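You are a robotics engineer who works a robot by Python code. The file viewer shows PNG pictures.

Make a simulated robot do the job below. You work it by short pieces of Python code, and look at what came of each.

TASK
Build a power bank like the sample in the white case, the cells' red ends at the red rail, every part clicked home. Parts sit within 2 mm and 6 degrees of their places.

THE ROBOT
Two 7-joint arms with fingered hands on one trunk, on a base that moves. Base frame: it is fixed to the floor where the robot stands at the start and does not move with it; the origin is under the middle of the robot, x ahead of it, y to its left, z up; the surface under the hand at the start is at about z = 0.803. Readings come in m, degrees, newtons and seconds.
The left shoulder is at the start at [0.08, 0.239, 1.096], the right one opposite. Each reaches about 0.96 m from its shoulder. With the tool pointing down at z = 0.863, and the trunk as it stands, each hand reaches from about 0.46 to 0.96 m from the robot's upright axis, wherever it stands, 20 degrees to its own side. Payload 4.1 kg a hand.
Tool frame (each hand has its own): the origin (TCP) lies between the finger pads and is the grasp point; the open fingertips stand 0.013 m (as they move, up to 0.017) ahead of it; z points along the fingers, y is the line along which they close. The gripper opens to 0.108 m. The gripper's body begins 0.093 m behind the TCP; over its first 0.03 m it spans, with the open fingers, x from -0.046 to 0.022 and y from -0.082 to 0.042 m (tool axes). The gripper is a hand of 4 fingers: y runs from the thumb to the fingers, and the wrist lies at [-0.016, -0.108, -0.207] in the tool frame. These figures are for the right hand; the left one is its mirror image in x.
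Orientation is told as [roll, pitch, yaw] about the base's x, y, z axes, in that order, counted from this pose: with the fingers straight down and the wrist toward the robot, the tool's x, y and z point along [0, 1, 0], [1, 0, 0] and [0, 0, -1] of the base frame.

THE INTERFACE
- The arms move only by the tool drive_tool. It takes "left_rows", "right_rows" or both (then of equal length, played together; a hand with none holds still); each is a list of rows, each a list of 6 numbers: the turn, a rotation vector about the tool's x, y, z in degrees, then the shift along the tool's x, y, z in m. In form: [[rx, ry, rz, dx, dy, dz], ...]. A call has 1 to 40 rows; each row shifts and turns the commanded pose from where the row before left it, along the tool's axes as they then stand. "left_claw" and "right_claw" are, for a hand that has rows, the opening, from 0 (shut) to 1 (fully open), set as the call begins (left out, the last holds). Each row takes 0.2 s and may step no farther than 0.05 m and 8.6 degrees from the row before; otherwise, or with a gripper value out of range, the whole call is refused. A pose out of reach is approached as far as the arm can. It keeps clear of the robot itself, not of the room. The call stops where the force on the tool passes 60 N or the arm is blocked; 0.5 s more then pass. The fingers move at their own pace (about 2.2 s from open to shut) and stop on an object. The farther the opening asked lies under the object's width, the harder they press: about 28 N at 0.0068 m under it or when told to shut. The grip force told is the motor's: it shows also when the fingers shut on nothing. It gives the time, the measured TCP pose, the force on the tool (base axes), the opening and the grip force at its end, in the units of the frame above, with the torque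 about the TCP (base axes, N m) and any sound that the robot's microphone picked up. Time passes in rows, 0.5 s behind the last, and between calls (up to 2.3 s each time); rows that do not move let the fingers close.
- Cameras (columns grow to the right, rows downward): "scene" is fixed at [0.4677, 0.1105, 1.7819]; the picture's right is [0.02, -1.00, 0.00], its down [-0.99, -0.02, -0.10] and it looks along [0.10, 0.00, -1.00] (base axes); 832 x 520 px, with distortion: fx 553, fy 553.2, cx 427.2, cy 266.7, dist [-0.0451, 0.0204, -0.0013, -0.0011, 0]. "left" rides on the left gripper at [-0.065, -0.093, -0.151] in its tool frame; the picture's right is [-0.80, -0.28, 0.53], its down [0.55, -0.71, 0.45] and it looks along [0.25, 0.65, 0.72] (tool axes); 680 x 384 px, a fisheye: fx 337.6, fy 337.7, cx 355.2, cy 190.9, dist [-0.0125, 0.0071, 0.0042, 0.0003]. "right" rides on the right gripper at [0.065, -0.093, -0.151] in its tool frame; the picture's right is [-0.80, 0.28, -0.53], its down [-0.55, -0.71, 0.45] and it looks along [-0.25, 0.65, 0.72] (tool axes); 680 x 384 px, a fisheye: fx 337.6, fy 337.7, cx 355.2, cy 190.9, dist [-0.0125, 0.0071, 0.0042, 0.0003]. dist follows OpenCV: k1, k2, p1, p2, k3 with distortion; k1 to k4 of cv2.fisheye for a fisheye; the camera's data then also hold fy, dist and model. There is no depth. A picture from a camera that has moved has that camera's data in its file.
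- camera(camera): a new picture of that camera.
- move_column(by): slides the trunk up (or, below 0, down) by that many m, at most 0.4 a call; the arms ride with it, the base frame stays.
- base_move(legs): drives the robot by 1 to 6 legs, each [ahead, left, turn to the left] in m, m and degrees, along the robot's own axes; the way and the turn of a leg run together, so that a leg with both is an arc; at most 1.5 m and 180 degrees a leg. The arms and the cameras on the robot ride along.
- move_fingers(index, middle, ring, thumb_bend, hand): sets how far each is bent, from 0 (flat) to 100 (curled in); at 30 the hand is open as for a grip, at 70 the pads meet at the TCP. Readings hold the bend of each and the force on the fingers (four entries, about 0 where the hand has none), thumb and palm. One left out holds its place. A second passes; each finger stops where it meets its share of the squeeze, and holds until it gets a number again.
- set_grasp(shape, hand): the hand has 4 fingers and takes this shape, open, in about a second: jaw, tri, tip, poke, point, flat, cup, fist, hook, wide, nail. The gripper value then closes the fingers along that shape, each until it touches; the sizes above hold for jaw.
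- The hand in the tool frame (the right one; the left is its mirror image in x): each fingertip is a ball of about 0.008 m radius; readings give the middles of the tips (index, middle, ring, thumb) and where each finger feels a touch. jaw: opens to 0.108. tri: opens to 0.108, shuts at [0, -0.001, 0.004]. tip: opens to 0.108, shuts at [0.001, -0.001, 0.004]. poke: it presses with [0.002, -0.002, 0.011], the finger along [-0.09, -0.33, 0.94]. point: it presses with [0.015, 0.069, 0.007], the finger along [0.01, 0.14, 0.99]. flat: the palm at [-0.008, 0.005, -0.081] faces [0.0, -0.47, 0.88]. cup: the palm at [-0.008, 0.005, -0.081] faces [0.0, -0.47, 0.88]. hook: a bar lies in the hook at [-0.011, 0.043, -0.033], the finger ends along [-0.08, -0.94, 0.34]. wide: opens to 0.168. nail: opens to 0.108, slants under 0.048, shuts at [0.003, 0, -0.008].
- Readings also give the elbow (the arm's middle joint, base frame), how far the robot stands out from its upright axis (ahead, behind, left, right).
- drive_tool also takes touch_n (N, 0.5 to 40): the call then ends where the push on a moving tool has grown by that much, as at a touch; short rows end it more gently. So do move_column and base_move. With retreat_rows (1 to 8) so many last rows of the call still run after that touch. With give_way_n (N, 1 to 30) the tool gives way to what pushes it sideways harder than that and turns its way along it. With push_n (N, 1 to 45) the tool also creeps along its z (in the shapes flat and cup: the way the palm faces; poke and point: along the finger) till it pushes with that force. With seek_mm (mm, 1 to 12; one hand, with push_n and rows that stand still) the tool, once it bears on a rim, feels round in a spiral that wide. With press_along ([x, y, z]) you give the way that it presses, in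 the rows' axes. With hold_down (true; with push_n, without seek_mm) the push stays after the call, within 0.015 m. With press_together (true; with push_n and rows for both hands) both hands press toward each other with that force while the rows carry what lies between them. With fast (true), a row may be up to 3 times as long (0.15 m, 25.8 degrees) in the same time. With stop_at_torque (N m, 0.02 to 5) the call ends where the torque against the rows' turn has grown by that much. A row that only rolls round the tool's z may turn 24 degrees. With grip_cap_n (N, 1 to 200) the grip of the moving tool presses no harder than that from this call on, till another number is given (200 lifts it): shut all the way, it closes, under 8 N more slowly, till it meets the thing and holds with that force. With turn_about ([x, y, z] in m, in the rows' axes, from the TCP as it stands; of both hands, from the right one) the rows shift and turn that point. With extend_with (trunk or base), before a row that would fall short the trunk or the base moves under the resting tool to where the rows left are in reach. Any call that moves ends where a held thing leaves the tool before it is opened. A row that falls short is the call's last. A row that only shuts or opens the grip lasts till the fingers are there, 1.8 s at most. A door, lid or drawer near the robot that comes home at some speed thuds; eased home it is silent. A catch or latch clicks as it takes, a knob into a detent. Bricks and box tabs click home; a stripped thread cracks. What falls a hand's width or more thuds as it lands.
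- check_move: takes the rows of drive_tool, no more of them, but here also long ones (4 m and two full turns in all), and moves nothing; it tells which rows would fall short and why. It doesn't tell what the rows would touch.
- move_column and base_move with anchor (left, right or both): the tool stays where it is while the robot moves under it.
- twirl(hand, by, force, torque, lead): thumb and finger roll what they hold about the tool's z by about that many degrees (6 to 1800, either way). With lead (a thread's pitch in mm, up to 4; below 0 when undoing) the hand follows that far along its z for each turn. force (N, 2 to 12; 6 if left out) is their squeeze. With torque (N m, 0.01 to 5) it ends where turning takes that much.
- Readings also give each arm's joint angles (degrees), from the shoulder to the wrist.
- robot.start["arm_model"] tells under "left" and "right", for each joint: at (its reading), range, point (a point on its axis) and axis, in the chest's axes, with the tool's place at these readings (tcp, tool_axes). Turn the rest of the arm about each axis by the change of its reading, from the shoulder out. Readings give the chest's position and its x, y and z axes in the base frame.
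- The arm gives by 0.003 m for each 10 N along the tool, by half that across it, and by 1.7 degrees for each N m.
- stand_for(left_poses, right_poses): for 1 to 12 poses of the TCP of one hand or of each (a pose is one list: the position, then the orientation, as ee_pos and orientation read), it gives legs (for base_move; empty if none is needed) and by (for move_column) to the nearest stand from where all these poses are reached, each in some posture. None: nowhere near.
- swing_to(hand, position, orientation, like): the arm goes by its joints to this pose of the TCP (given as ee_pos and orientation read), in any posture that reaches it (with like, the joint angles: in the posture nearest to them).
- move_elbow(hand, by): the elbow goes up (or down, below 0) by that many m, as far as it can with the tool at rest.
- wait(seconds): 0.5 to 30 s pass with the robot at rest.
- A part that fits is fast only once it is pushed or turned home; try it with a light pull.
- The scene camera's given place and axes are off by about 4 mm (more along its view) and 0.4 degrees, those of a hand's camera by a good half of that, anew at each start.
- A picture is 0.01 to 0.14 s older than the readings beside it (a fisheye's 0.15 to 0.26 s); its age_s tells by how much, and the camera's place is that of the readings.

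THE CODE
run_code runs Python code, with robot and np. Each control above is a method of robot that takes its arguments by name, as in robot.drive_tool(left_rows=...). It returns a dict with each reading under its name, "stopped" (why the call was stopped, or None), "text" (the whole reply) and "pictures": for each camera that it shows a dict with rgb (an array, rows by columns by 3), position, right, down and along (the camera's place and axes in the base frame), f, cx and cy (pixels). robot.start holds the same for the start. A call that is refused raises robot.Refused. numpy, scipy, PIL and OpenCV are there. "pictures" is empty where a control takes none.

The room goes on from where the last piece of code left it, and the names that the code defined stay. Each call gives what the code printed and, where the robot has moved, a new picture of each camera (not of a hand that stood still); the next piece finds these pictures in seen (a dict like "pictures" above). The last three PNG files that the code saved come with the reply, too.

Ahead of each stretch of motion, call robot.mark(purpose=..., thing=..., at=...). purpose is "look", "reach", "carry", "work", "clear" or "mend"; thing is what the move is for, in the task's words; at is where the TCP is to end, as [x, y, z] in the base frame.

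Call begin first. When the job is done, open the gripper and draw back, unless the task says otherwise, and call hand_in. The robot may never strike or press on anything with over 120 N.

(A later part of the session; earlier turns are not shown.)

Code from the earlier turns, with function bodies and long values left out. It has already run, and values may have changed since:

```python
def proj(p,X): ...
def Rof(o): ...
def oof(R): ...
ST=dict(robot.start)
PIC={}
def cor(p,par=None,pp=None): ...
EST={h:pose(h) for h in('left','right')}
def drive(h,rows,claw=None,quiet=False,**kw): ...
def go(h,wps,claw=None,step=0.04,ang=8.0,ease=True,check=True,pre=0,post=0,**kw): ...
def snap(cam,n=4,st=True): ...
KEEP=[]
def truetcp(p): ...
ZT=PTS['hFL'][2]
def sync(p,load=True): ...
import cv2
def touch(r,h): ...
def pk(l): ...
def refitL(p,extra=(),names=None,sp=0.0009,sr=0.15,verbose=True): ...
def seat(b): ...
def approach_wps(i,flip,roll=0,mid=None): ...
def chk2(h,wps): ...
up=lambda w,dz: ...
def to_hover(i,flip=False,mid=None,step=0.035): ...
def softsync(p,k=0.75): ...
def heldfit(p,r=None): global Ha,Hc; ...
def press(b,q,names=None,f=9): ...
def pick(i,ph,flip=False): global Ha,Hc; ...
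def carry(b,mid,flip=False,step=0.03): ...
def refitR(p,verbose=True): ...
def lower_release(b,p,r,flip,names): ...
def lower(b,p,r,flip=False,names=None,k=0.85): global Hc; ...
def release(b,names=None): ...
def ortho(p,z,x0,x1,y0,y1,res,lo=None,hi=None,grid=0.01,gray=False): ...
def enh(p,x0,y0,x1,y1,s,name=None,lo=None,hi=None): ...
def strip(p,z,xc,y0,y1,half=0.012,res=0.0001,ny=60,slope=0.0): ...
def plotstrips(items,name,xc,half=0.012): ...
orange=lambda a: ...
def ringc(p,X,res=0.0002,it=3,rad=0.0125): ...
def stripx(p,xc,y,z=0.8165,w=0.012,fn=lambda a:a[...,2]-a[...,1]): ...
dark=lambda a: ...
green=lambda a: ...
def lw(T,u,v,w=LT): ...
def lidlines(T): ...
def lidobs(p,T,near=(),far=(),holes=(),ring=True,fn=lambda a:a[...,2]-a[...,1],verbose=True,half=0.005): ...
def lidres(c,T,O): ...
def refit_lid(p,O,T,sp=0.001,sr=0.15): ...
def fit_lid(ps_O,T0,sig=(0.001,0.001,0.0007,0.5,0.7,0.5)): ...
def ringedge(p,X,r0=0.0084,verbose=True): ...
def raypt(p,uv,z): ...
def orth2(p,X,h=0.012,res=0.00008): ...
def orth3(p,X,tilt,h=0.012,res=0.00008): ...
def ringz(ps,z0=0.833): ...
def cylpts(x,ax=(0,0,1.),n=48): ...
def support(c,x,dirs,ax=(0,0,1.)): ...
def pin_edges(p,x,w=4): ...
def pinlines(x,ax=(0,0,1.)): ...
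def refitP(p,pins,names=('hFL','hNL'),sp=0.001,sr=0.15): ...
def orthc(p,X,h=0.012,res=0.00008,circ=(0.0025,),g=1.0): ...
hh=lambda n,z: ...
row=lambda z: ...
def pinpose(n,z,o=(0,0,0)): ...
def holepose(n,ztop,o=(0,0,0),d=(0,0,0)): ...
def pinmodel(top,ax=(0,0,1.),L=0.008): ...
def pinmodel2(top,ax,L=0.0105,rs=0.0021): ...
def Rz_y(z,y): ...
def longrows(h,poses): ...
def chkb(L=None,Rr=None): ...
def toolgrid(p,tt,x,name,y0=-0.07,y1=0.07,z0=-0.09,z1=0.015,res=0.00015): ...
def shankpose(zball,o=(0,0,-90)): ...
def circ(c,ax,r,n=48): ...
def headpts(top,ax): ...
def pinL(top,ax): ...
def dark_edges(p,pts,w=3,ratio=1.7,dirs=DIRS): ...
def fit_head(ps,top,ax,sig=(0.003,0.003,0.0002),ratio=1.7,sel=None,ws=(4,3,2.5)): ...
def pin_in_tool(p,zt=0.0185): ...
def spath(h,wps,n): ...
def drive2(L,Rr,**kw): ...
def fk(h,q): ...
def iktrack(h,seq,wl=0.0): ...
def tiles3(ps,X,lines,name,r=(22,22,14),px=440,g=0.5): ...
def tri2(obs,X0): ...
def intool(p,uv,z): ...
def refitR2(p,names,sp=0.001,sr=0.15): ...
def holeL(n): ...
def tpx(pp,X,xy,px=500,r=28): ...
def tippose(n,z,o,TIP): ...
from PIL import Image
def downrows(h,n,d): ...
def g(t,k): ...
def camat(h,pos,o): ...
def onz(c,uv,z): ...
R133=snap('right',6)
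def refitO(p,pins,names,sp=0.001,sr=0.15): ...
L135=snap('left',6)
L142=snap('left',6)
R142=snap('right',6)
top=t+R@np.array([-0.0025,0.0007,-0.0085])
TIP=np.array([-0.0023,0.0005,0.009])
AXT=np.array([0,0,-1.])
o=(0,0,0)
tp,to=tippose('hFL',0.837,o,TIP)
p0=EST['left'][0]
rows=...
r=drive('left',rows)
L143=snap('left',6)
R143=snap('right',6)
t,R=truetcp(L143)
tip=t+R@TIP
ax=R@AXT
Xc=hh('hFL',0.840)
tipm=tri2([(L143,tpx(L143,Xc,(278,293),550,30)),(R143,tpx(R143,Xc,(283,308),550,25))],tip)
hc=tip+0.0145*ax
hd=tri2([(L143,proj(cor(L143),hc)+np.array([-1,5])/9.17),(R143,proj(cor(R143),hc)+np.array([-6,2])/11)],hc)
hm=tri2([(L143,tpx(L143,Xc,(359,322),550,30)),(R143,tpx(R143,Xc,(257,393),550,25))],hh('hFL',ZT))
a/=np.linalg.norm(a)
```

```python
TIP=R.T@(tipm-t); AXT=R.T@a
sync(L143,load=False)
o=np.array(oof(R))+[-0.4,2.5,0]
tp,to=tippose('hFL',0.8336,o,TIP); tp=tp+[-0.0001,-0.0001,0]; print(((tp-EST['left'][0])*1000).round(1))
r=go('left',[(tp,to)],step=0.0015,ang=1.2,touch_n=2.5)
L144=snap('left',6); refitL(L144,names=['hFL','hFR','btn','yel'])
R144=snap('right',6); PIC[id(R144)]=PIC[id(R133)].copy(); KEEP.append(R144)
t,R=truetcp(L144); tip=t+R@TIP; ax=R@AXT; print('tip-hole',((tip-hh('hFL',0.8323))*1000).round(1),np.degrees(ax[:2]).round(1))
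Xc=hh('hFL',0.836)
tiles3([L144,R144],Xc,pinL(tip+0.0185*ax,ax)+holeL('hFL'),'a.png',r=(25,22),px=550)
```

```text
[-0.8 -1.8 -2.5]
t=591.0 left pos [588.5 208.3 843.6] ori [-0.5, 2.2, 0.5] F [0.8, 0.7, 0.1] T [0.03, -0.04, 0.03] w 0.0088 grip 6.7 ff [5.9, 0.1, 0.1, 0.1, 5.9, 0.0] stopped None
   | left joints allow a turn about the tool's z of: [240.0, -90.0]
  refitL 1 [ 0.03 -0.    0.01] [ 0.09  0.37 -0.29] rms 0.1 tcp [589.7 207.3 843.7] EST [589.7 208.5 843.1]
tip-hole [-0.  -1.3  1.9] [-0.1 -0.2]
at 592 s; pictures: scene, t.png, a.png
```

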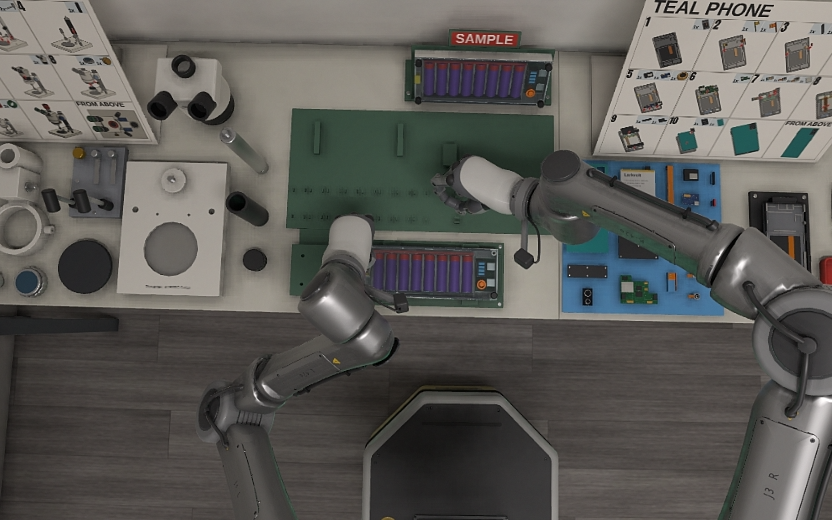

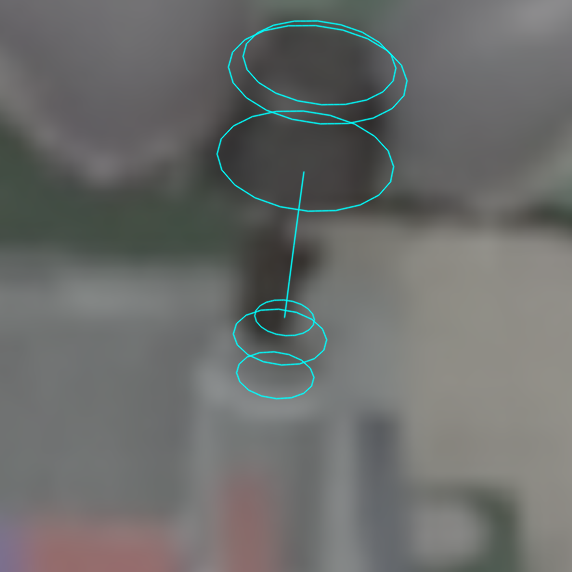

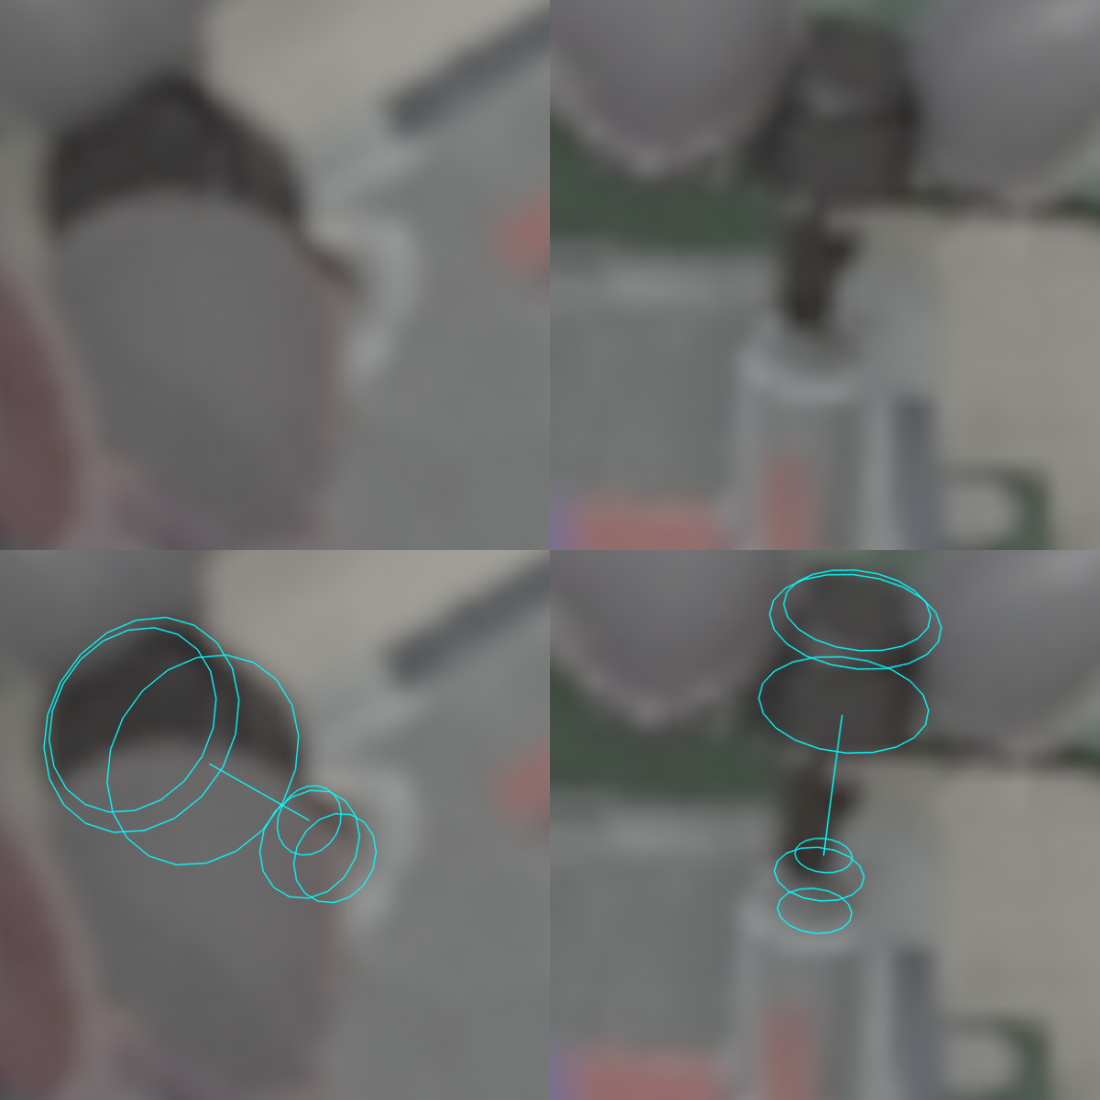

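```python
L145=snap('left',8); PIC[id(L145)]=PIC[id(L144)].copy(); KEEP.append(L145)
R145=snap('right',8); PIC[id(R145)]=PIC[id(R133)].copy(); KEEP.append(R145)
print(L145['tcp'][0],L144['tcp'][0],R145['tcp'][0],R143['tcp'][0],R133['tcp'][0])
tiles3([L145,R145],Xc,pinL(tip+0.0185*ax,ax)+holeL('hFL'),'a.png',r=(25,22),px=550)
Image.fromarray(L145['rgb']).save('b.png')
```

```text
[0.5883 0.2082 0.8436] [0.5884 0.2082 0.8436] [0.6729 0.0773 0.8651] [0.6729 0.0773 0.8651] [0.6729 0.0775 0.8651]
at 593 s; pictures: scene, t.png, a.png, b.png
```

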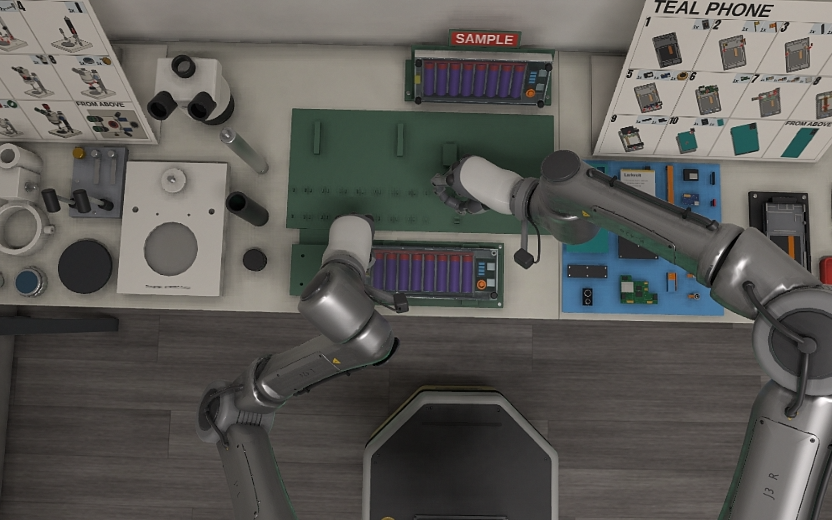

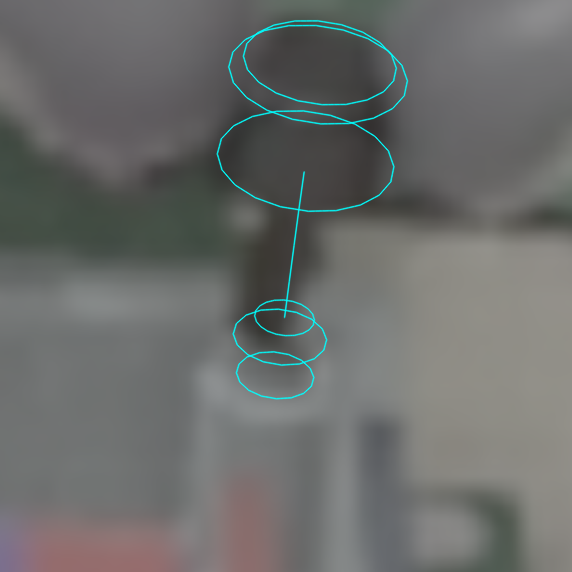

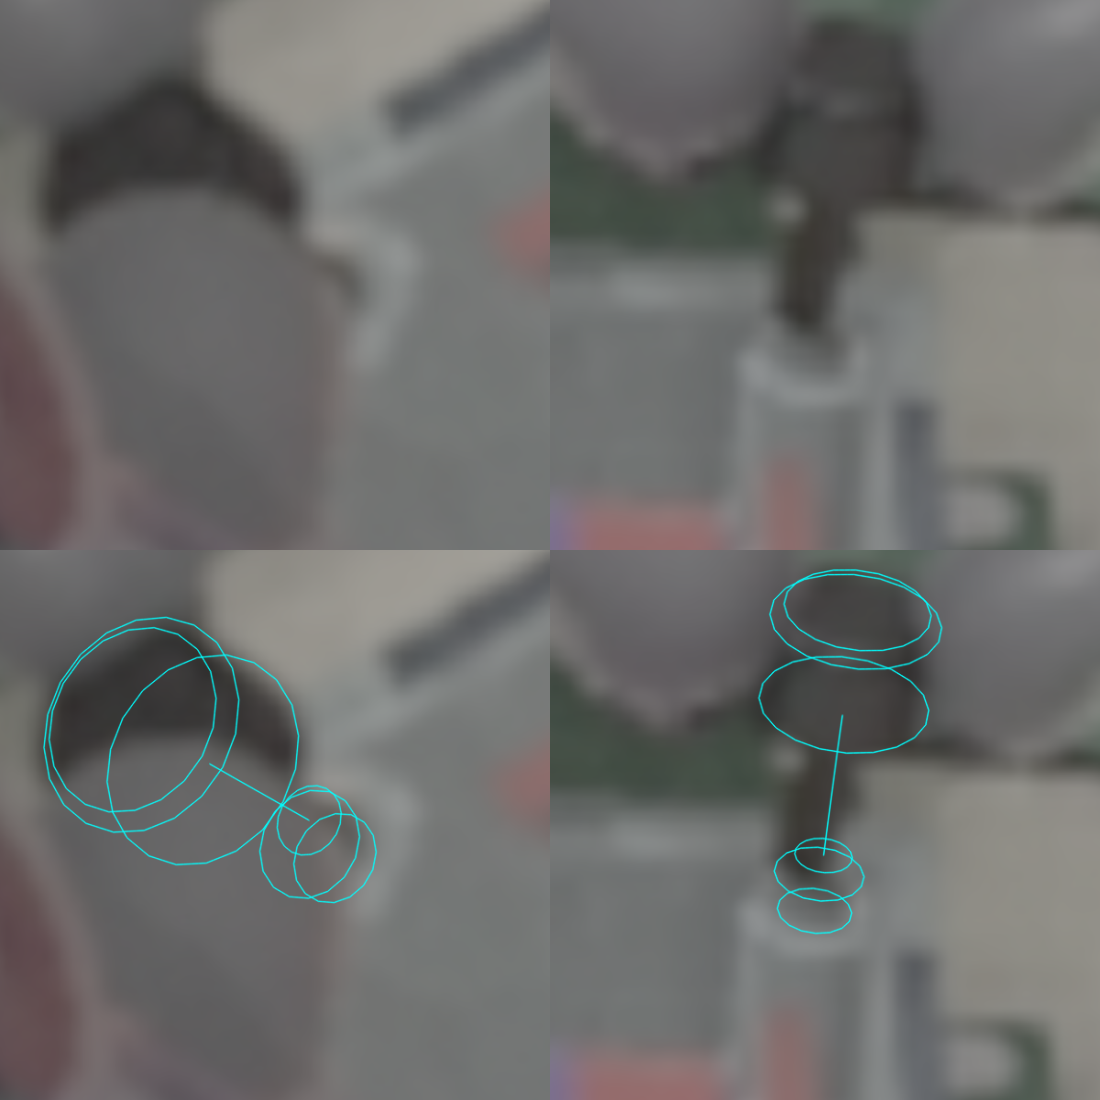

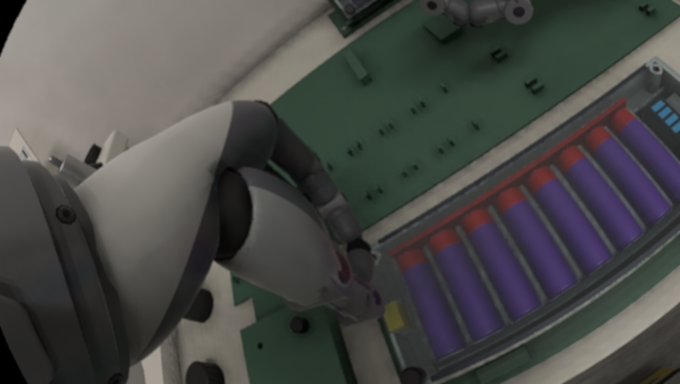

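```python
hm=tri2([(L145,tpx(L145,Xc,(347,296),550,25)),(R145,tpx(R145,Xc,(262,357),550,22))],hh('hFL',ZT))
tipm=tri2([(L145,proj(cor(L145),tip)),(R145,tpx(R145,Xc,(258,314),550,22))],tip)
hc=tip+0.0145*ax
hd=tri2([(L145,proj(cor(L145),hc)),(R145,tpx(R145,Xc,(290,112),550,22))],hc)
print('tip-hole',((tipm-hm)*1000).round(1),'head-hole',((hd-hm)*1000).round(1))
# local registration of the two left pictures on the case rim plane
def orth_(p,c0,z,w=0.03,s=0.0002):
    xs=np.arange(-w,w,s); U,V=np.meshgrid(xs,xs); X=np.c_[c0[0]-V.ravel(),c0[1]-U.ravel(),np.full(U.size,z)]
    uv=proj(cor(p),X).astype(np.float32).reshape(*U.shape,2)
    return cv2.remap(p['rgb'].astype(np.float32),uv[...,0],uv[...,1],cv2.INTER_CUBIC)
c0=hh('hFL',ZT)+[-0.005,-0.015,0]
A=orth_(L143,c0,ZT); B=orth_(L145,c0,ZT)
im=np.hstack([A,B]); im=np.clip((im/255)**0.6*255*1.2,0,255).astype(np.uint8); im=cv2.resize(im,None,fx=2,fy=2,interpolation=cv2.INTER_CUBIC)
for k in (0,600):
    cx=int(k+2*(150-0.015/0.0002)); cy=int(2*(150-0.005/0.0002)); cv2.circle(im,(cx,cy),25,(0,255,255),1); cv2.circle(im,(cx,cy),42,(0,255,255),1)
Image.fromarray(im).save('a.png')
```

```text
tri [589.9 205.3 830.6] [-0.03 -0.03 -0.05  0.03]
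tri [589.8 205.1 834.4] [ 0.4   0.37  0.65 -0.39]
tri [589.8 205.  849.2] [ 0.17  0.15  0.27 -0.17]
tip-hole [-0.1 -0.3  3.9] head-hole [-0.1 -0.3 18.7]
at 593 s; pictures: a.png
```

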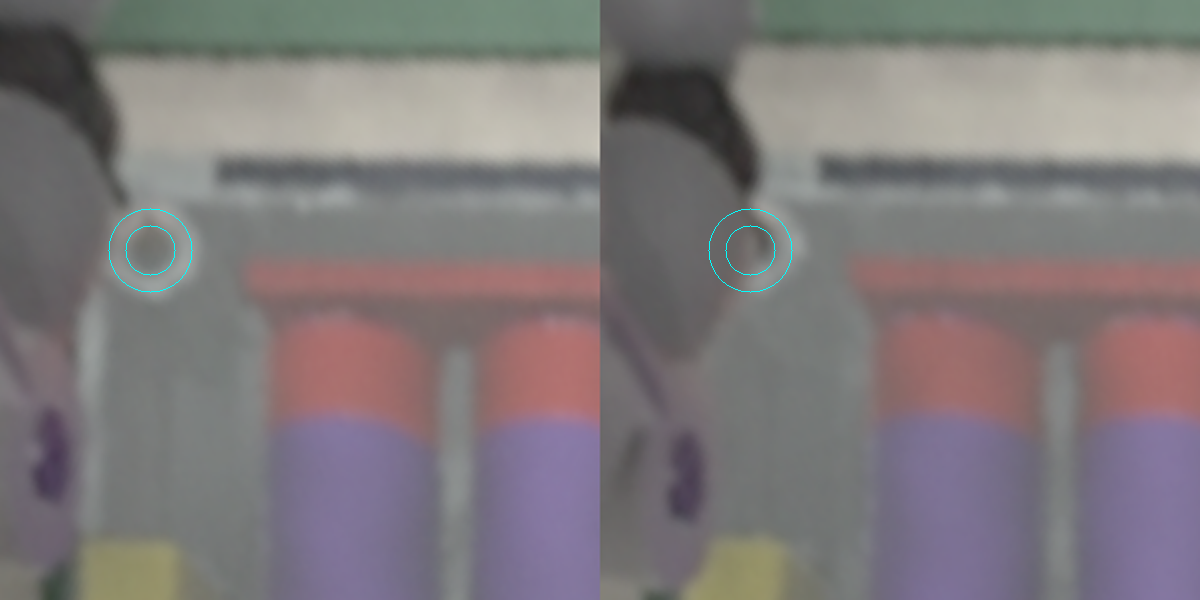

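```python
robot.mark(purpose='carry',thing='third pin',at=[0.59,0.2085,0.832])
R_=EST['left'][1]
rows=[[0,0,0,*map(float,R_.T@np.array([0.0003,0.0004,-0.0008]))]]*1+[[0,0,0,*map(float,R_.T@np.array([0.0001,0.0002,-0.0012]))]]+downrows('left',10,0.0012)
r=drive('left',rows,touch_n=5.5); touch(r,'left')
L146=snap('left',6); refitL(L146,names=['hFR','btn','yel'])
R146=snap('right',6); PIC[id(R146)]=PIC[id(R133)].copy(); KEEP.append(R146)
t,R=truetcp(L146); tip=t+R@TIP; ax=R@AXT; print('tip-hole',((tip-hh('hFL',0.8323))*1000).round(1),np.degrees(ax[:2]).round(1))
tiles3([L146,R146],Xc,pinL(hh('hFL',0.8403),(0,0,1.)),'a.png',r=(25,22),px=550)
```

```text
t=595.0 left pos [589.1 208.9 841.7] ori [-0.6, 2.1, 0.5] F [0.6, 0.1, 2.8] T [-0.02, 0.0, 0.03] w 0.009 grip 6.4 ff [6.5, 0.1, 0.0, 0.0, 6.6, 0.0] stopped stopped in row 6 (left hand): the force on the tool changed by as much as was asked; the commanded pose now lies on the row's line, as far along as the tool got
   | left joints allow a turn about the tool's z of: [240.0, -90.0]
   | stopped in row 6 (left hand): the force on the tool changed by as much as was asked; the commanded pose now lies on the row's line, as far along as the tool got
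['left_fingertips: [[-0.0034, 0.0126, -0.0083], [0.0094, -0.0025, -0.063], [0.0268, -0.0043, -0.0711], [-0.0021, -0.0112, -0.0087]]', 'left_touch: [[-0.0022, 0.0075, -0.0081], -, -, [-0.0021, -0.005, -0.009]]']
  refitL 1 [ 0.02 -0.    0.01] [ 0.06  0.27 -0.22] rms 0.07 tcp [590.2 207.9 841.9] EST [589.1 208.9 841.7]
tip-hole [ 0.5 -0.7  0.2] [-0.2 -0.2]
at 596 s; pictures: scene, t.png, a.png
```

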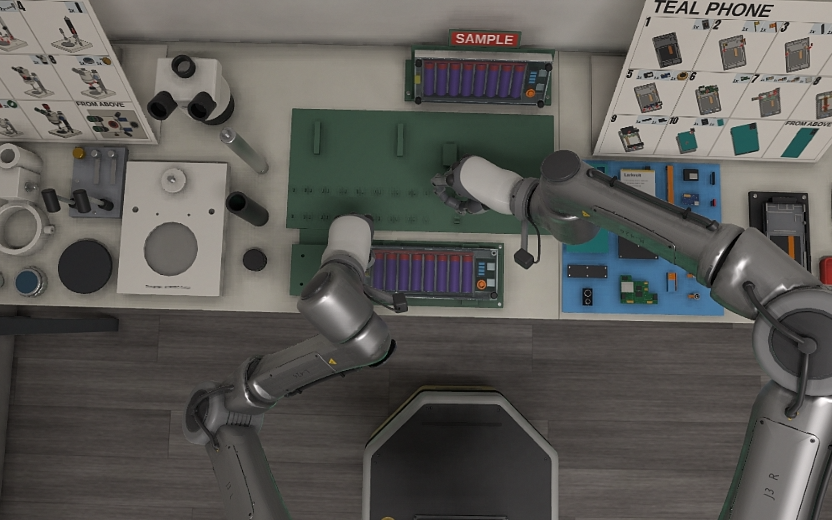

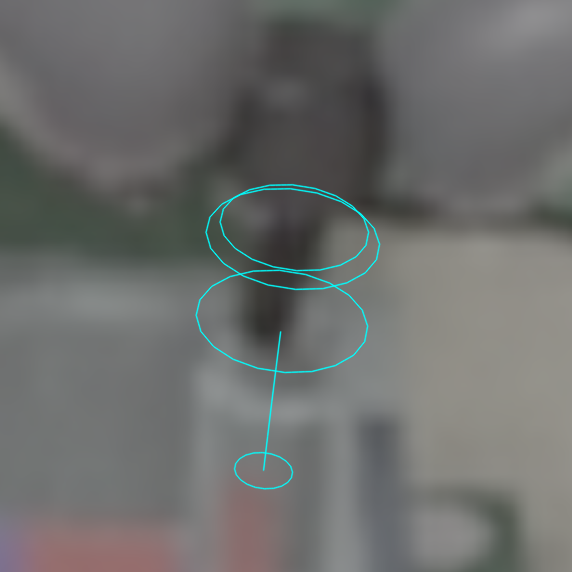

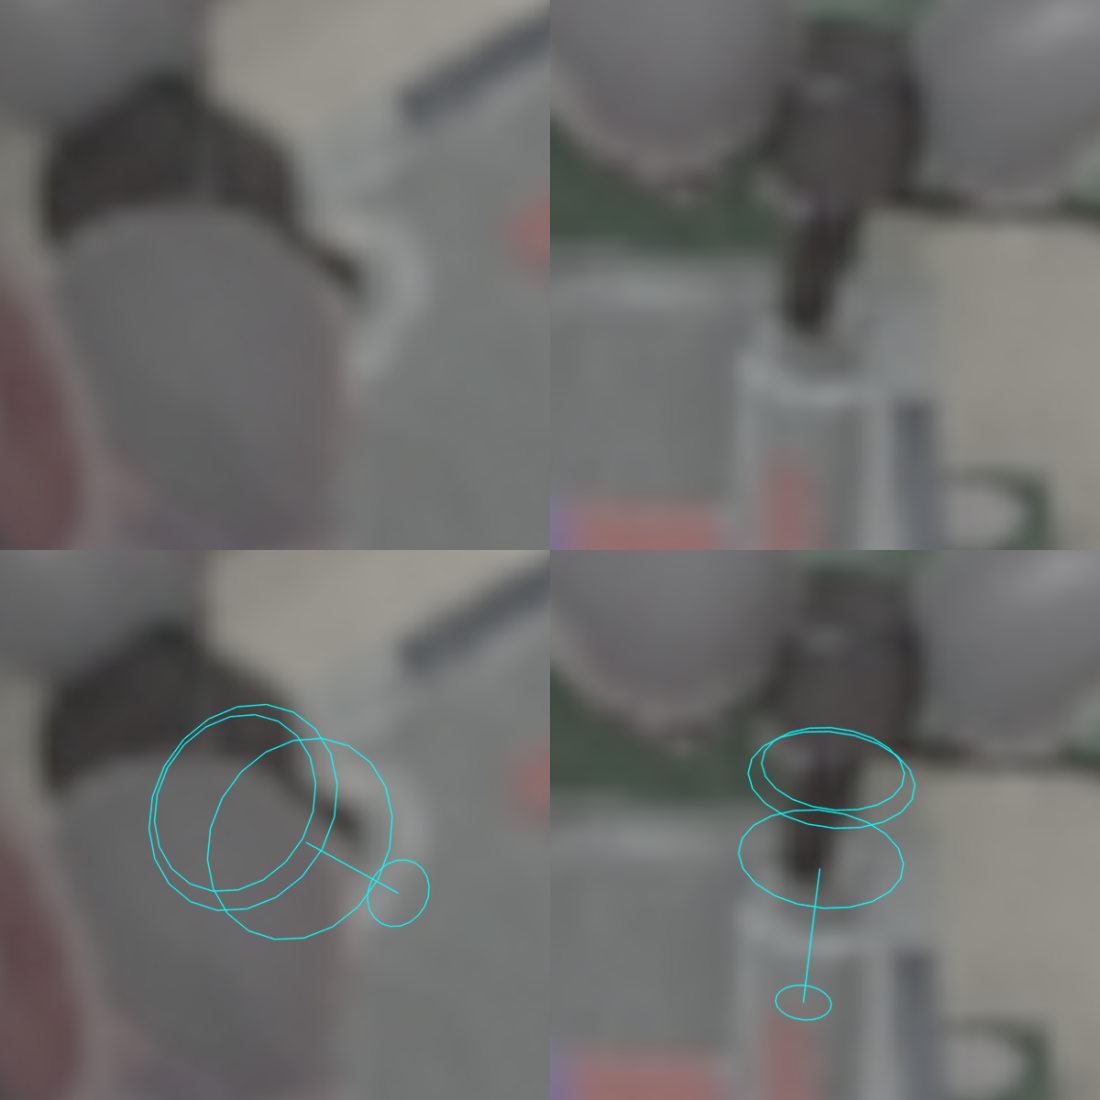

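```python
robot.mark(purpose='mend',thing='third pin',at=[0.5908,0.2083,0.844])
R_=EST['left'][1]
rows=[[0,0,0,*map(float,R_.T@np.array(v))] for v in ([0,0,0.0018],[0.0005,0.0003,0.0014])]
r=drive('left',rows); touch(r,'left')
L147=snap('left',8); refitL(L147,names=['hFR','btn','yel'])
R147=snap('right',8); PIC[id(R147)]=PIC[id(R133)].copy(); KEEP.append(R147)
t,R=truetcp(L147); tip=t+R@TIP; ax=R@AXT; print('tip-hole',((tip-hh('hFL',0.8323))*1000).round(1),np.degrees(ax[:2]).round(1))
tiles3([L147,R147],Xc,pinL(tip+0.0185*ax,ax)+holeL('hFL'),'a.png',r=(25,22),px=550)
```

```text
t=597.0 left pos [589.  209.5 842.8] ori [-0.6, 2.2, 0.5] F [-0.2, 0.2, 0.2] T [0.01, 0.02, -0.02] w 0.0084 grip 7.1 ff [6.0, 0.1, 0.1, 0.1, 5.8, 0.0] stopped None
   | left joints allow a turn about the tool's z of: [240.0, -90.0]
['left_fingertips: [[-0.0034, 0.0126, -0.0083], [0.0094, -0.0025, -0.063], [0.0268, -0.0043, -0.0711], [-0.0021, -0.0112, -0.0087]]', 'left_touch: [[-0.0021, 0.0075, -0.0084], -, -, [-0.0018, -0.005, -0.0067]]']
  refitL 1 [-0.02  0.   -0.03] [-0.32 -0.39  0.2 ] rms 0.12 tcp [590.  207.8 843.4] EST [589.6 209.2 844.9]
tip-hole [ 0.3 -0.8  1.6] [-0.1 -0.2]
at 598 s; pictures: scene, t.png, a.png
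```

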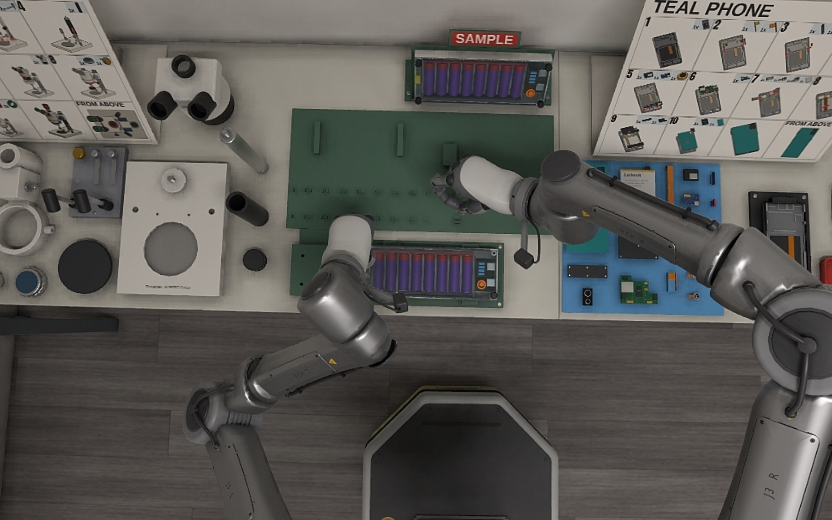

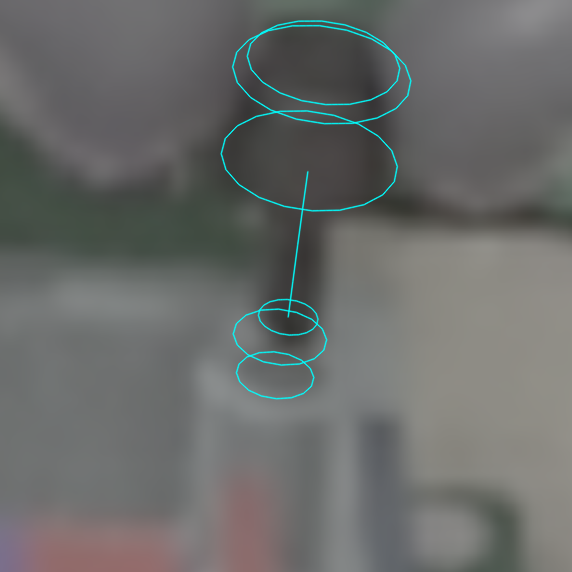

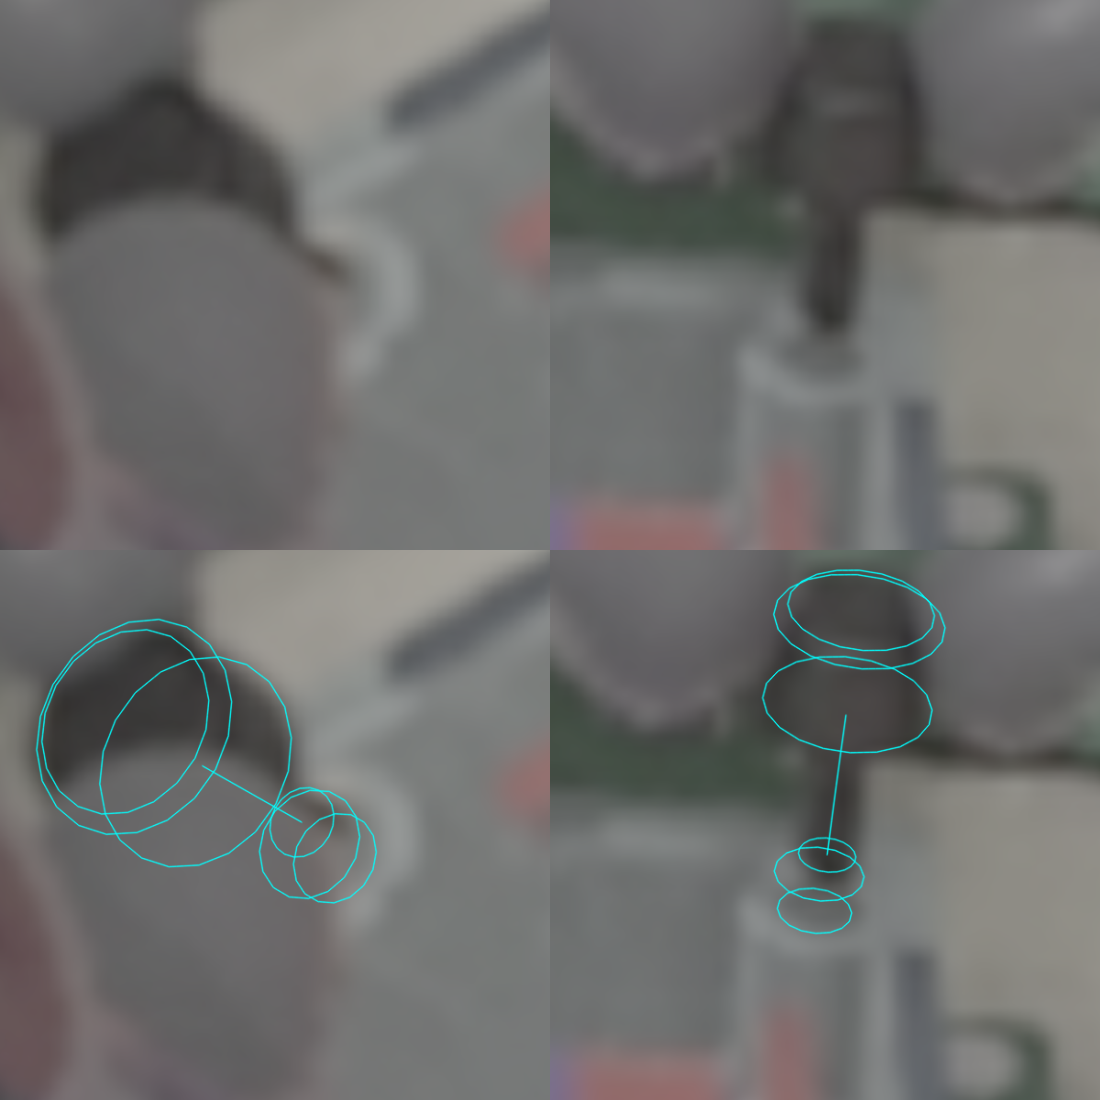

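```python
def orthg(p,c0,z,w=0.012,s=0.0001):
    im=orth_(p,c0,z,w,s); return im
c0=hh('hFL',ZT)
A=orthg(L143,c0,ZT).mean(2); N=A.shape[0]
xs=(np.arange(N)-N/2)*0.1; U,V=np.meshgrid(xs,xs)   # U: -y, V: -x
def reg(p,mask):
    B=orthg(p,c0,ZT).mean(2); best=[]
    for du in range(-16,17):
        for dv in range(-16,17):
            Bs=np.roll(B,(-dv,-du),(0,1)); a_=A[mask]-A[mask].mean(); b_=Bs[mask]-Bs[mask].mean()
            best.append(((a_*b_).sum()/np.sqrt((a_**2).sum()*(b_**2).sum()),du,dv))
    best.sort(reverse=True); return best[0],B
m1=(U>2.0)&(U<6.5)&(V>-5)&(V<3)
m2=(U>3.5)&(U<10)&(V>-10.3)&(V<-5.5)
ims=[A]
for p in (L145,L146,L147):
    b1,B=reg(p,m1); b2,_=reg(p,m2); print(np.round(b1,2),np.round(b2,2)); ims.append(B)
im=np.vstack([np.hstack(ims[:2]),np.hstack(ims[2:])]); im=np.clip((im-20)/(100-20),0,1)*255
im=cv2.resize(im.astype(np.uint8),None,fx=2.3,fy=2.3,interpolation=cv2.INTER_CUBIC); im=np.dstack([im]*3).copy()
for i in (0,1):
    for j in (0,1):
        cx=int((j+0.5)*N*2.3); cy=int((i+0.5)*N*2.3); cv2.drawMarker(im,(cx,cy),(0,255,255),cv2.MARKER_CROSS,12)
Image.fromarray(im).save('a.png')
cL=cor(L147); print('left px/mm',[(proj(cL,c0+np.array(v)*1e-3)-proj(cL,c0)).round(2) for v in np.eye(3)])
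cR=cor(R147); print('right px/mm',[(proj(cR,c0+np.array(v)*1e-3)-proj(cR,c0)).round(2) for v in np.eye(3)])
```

```text
[ 0.89  5.   -4.  ] [ 0.97  3.   -1.  ]
[ 0.96  9.   -3.  ] [ 0.96 11.    1.  ]
[ 0.97  3.   -3.  ] [ 0.97  4.   -1.  ]
left px/mm [array([-0.55, -1.41]), array([-1.4 ,  0.82]), array([-0.8 , -0.44])]
right px/mm [array([1.19, 0.07]), array([-0.04, -0.72]), array([ 0.13, -1.03])]
at 598 s; pictures: a.png
```

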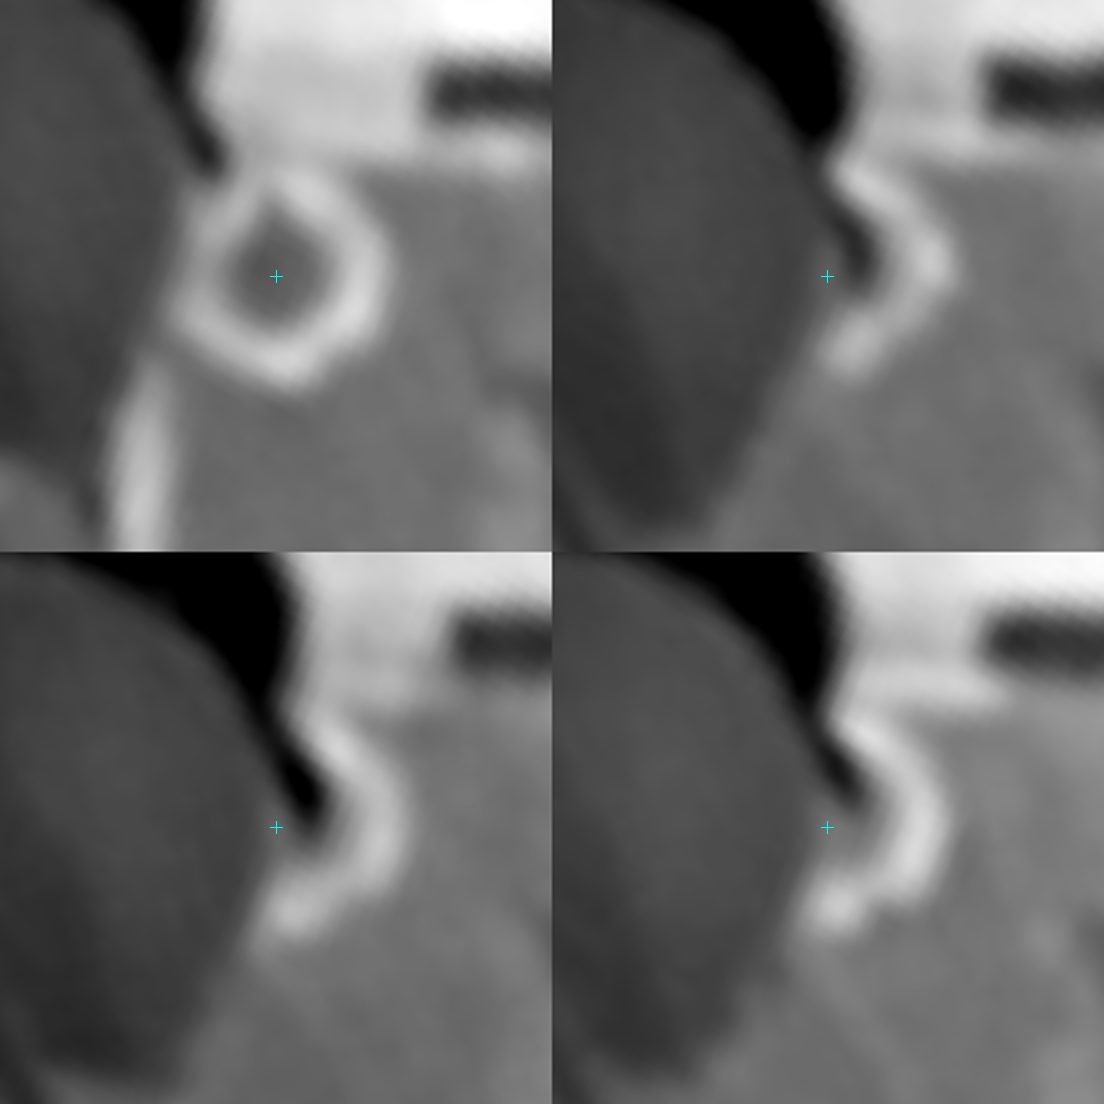

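```python
R_=EST['left'][1]
rows=[[0,0,0,*map(float,R_.T@np.array(v))] for v in ([-0.0007,-0.0005,0.0007],)]
r=drive('left',rows); touch(r,'left')
L148=snap('left',8); refitL(L148,names=['hFR','btn','yel'])
R148=snap('right',8); PIC[id(R148)]=PIC[id(R133)].copy(); KEEP.append(R148)
t,R=truetcp(L148); tip=t+R@TIP; ax=R@AXT; print('tip-hole',((tip-hh('hFL',0.8323))*1000).round(1),np.degrees(ax[:2]).round(1))
b1,B=reg(L148,m1); b2,_=reg(L148,m2); print(np.round(b1,2),np.round(b2,2))
tiles3([L148,R148],Xc,holeL('hFL'),'a.png',r=(25,22),px=550)
def show(ims,name,offs):
    im=np.hstack(ims); im=np.clip((im-20)/(100-20),0,1)*255
    im=cv2.resize(im.astype(np.uint8),None,fx=2.3,fy=2.3,interpolation=cv2.INTER_CUBIC); im=np.dstack([im]*3).copy()
    for j,o_ in enumerate(offs):
        c_=np.array([(j+0.5)*N*2.3+o_[0]*2.3,0.5*N*2.3+o_[1]*2.3]); cv2.drawMarker(im,tuple(int(v) for v in c_),(0,255,255),cv2.MARKER_CROSS,12)
        cv2.circle(im,tuple(int(v) for v in c_),int(4.6*23),(0,255,255),1)
        a_=c_+1.6*23*np.array([0.82,-0.57]); cv2.line(im,tuple(int(v) for v in a_),tuple(int(v) for v in a_-150*np.array([0.57,0.82])),(255,255,0),1)
    Image.fromarray(im).save(name)
show([orthg(L135,hh('hNL',ZT),ZT).mean(2),B],'b.png',[(0,0),(2.6+(b1[1]+b2[1])/2,-1.7+(b1[2]+b2[2])/2)])
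```

```text
t=598.7 left pos [588.1 209.  843.7] ori [-0.6, 2.2, 0.5] F [-0.1, -0.7, 0.0] T [-0.02, -0.02, -0.02] w 0.0074 grip 7.3 ff [5.8, 0.0, 0.1, 0.0, 5.4, 0.0] stopped None
   | left joints allow a turn about the tool's z of: [240.0, -90.0]
['left_fingertips: [[-0.0034, 0.0126, -0.0083], [0.0094, -0.0025, -0.063], [0.0268, -0.0043, -0.0711], [-0.0021, -0.0112, -0.0087]]', 'left_touch: [[-0.0026, 0.007, -0.0071], -, -, [-0.0019, -0.0048, -0.0067]]']
  refitL 1 [-0.03 -0.    0.03] [ 0.29 -0.09  0.23] rms 0.07 tcp [589.7 207.6 844.4] EST [588.9 208.7 845.6]
tip-hole [-0.  -1.   2.6] [-0.1 -0.2]
[0.97 1.   1.  ] [0.97 1.   3.  ]
at 600 s; pictures: scene, t.png, a.png, b.png
```

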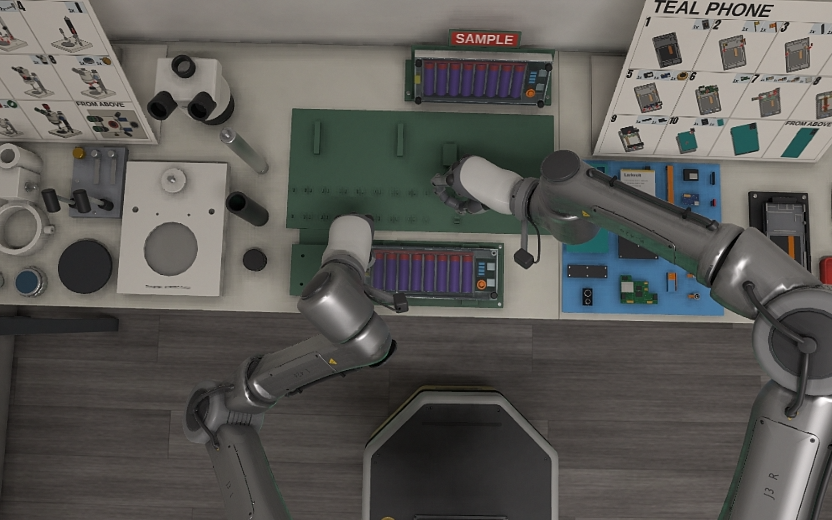

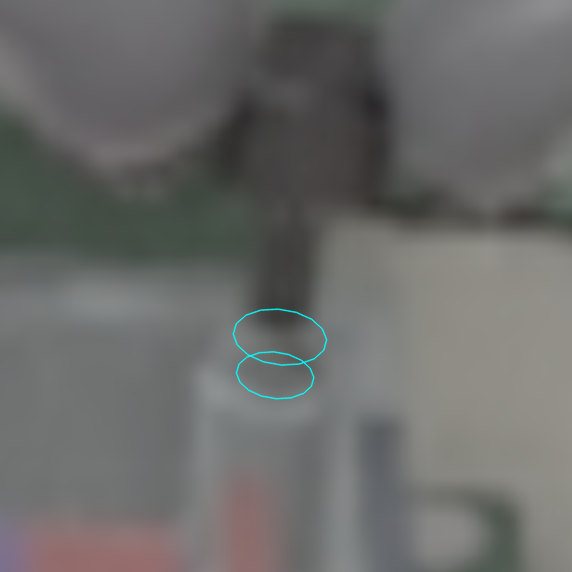

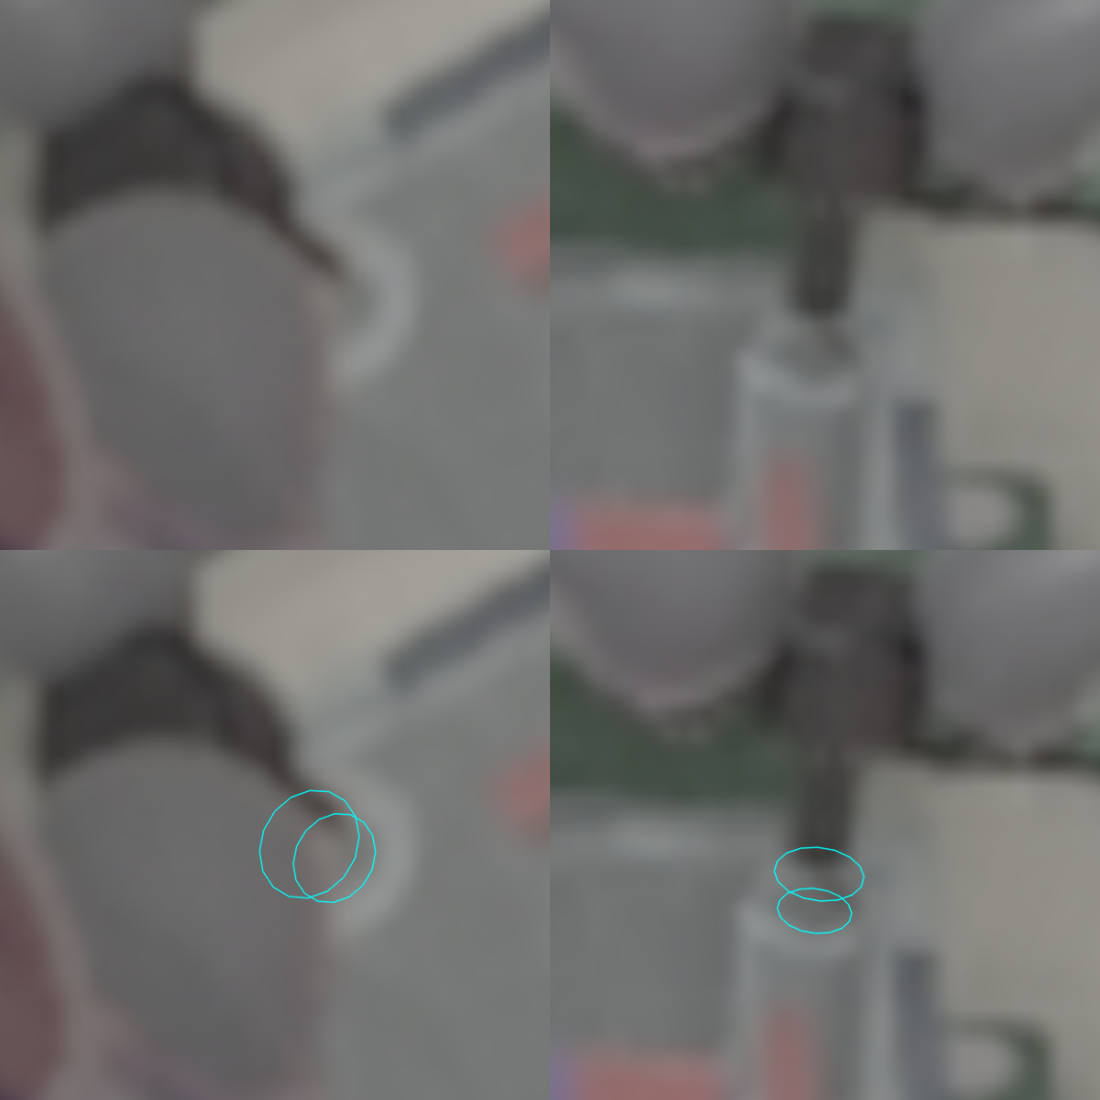

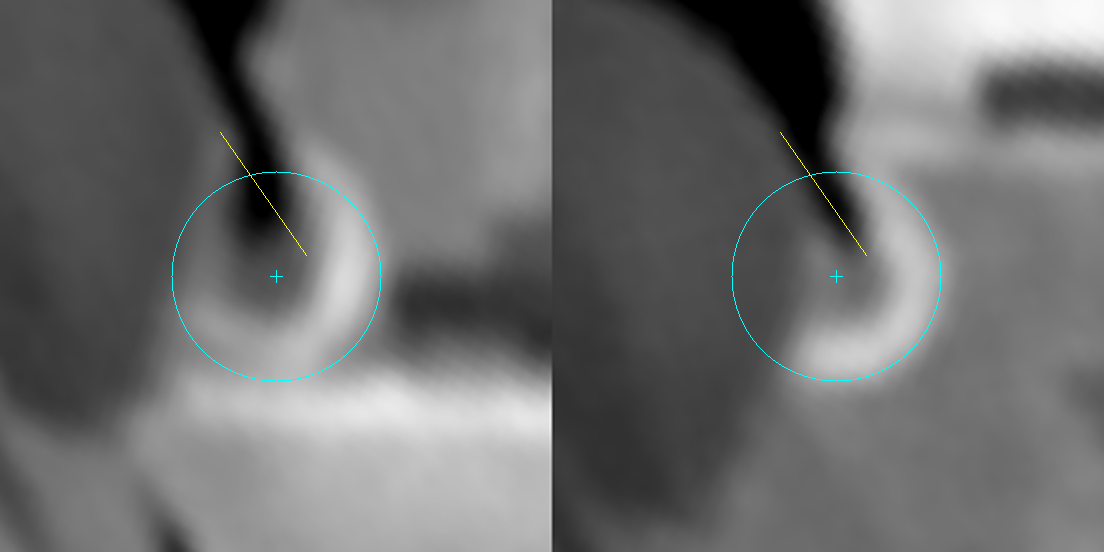

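```python
robot.mark(purpose='carry',thing='third pin',at=[0.59,0.2085,0.833])
r=drive('left',downrows('left',12,0.0012),touch_n=5.5); touch(r,'left')
L149=snap('left',6); refitL(L149,names=['hFR','btn','yel'])
R149=snap('right',6); PIC[id(R149)]=PIC[id(R133)].copy(); KEEP.append(R149)
t,R=truetcp(L149); tip=t+R@TIP; ax=R@AXT; print('tip-hole',((tip-hh('hFL',0.8323))*1000).round(1),np.degrees(ax[:2]).round(1))
tiles3([L149,R149],Xc,pinL(hh('hFL',0.8403),(0,0,1.)),'a.png',r=(25,22),px=550)
```

```text
t=601.8 left pos [587.5 209.8 840.1] ori [-0.6, 2.1, 0.5] F [0.1, 0.1, 2.3] T [0.0, 0.06, -0.02] w 0.0072 grip 7.0 ff [5.5, 0.0, 0.1, 0.1, 6.4, 0.0] stopped stopped in row 8 (left hand): the force on the tool changed by as much as was asked; the commanded pose now lies on the row's line, as far along as the tool got
   | left joints allow a turn about the tool's z of: [240.0, -90.0]
   | stopped in row 8 (left hand): the force on the tool changed by as much as was asked; the commanded pose now lies on the row's line, as far along as the tool got
['left_fingertips: [[-0.0034, 0.0117, -0.0082], [0.0094, -0.0025, -0.063], [0.0268, -0.0043, -0.0711], [-0.0021, -0.0112, -0.0087]]', 'left_touch: [[-0.0019, 0.0058, -0.0062], -, -, [-0.0019, -0.0051, -0.0058]]']
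  refitL 1 [-0.04  0.   -0.02] [-0.21 -0.48  0.34] rms 0.13 tcp [588.9 208.5 840.8] EST [587.5 209.8 840.1]
tip-hole [-0.8 -0.1 -0.9] [-0.1 -0.1]
at 603 s; pictures: scene, left, t.png, a.png
```

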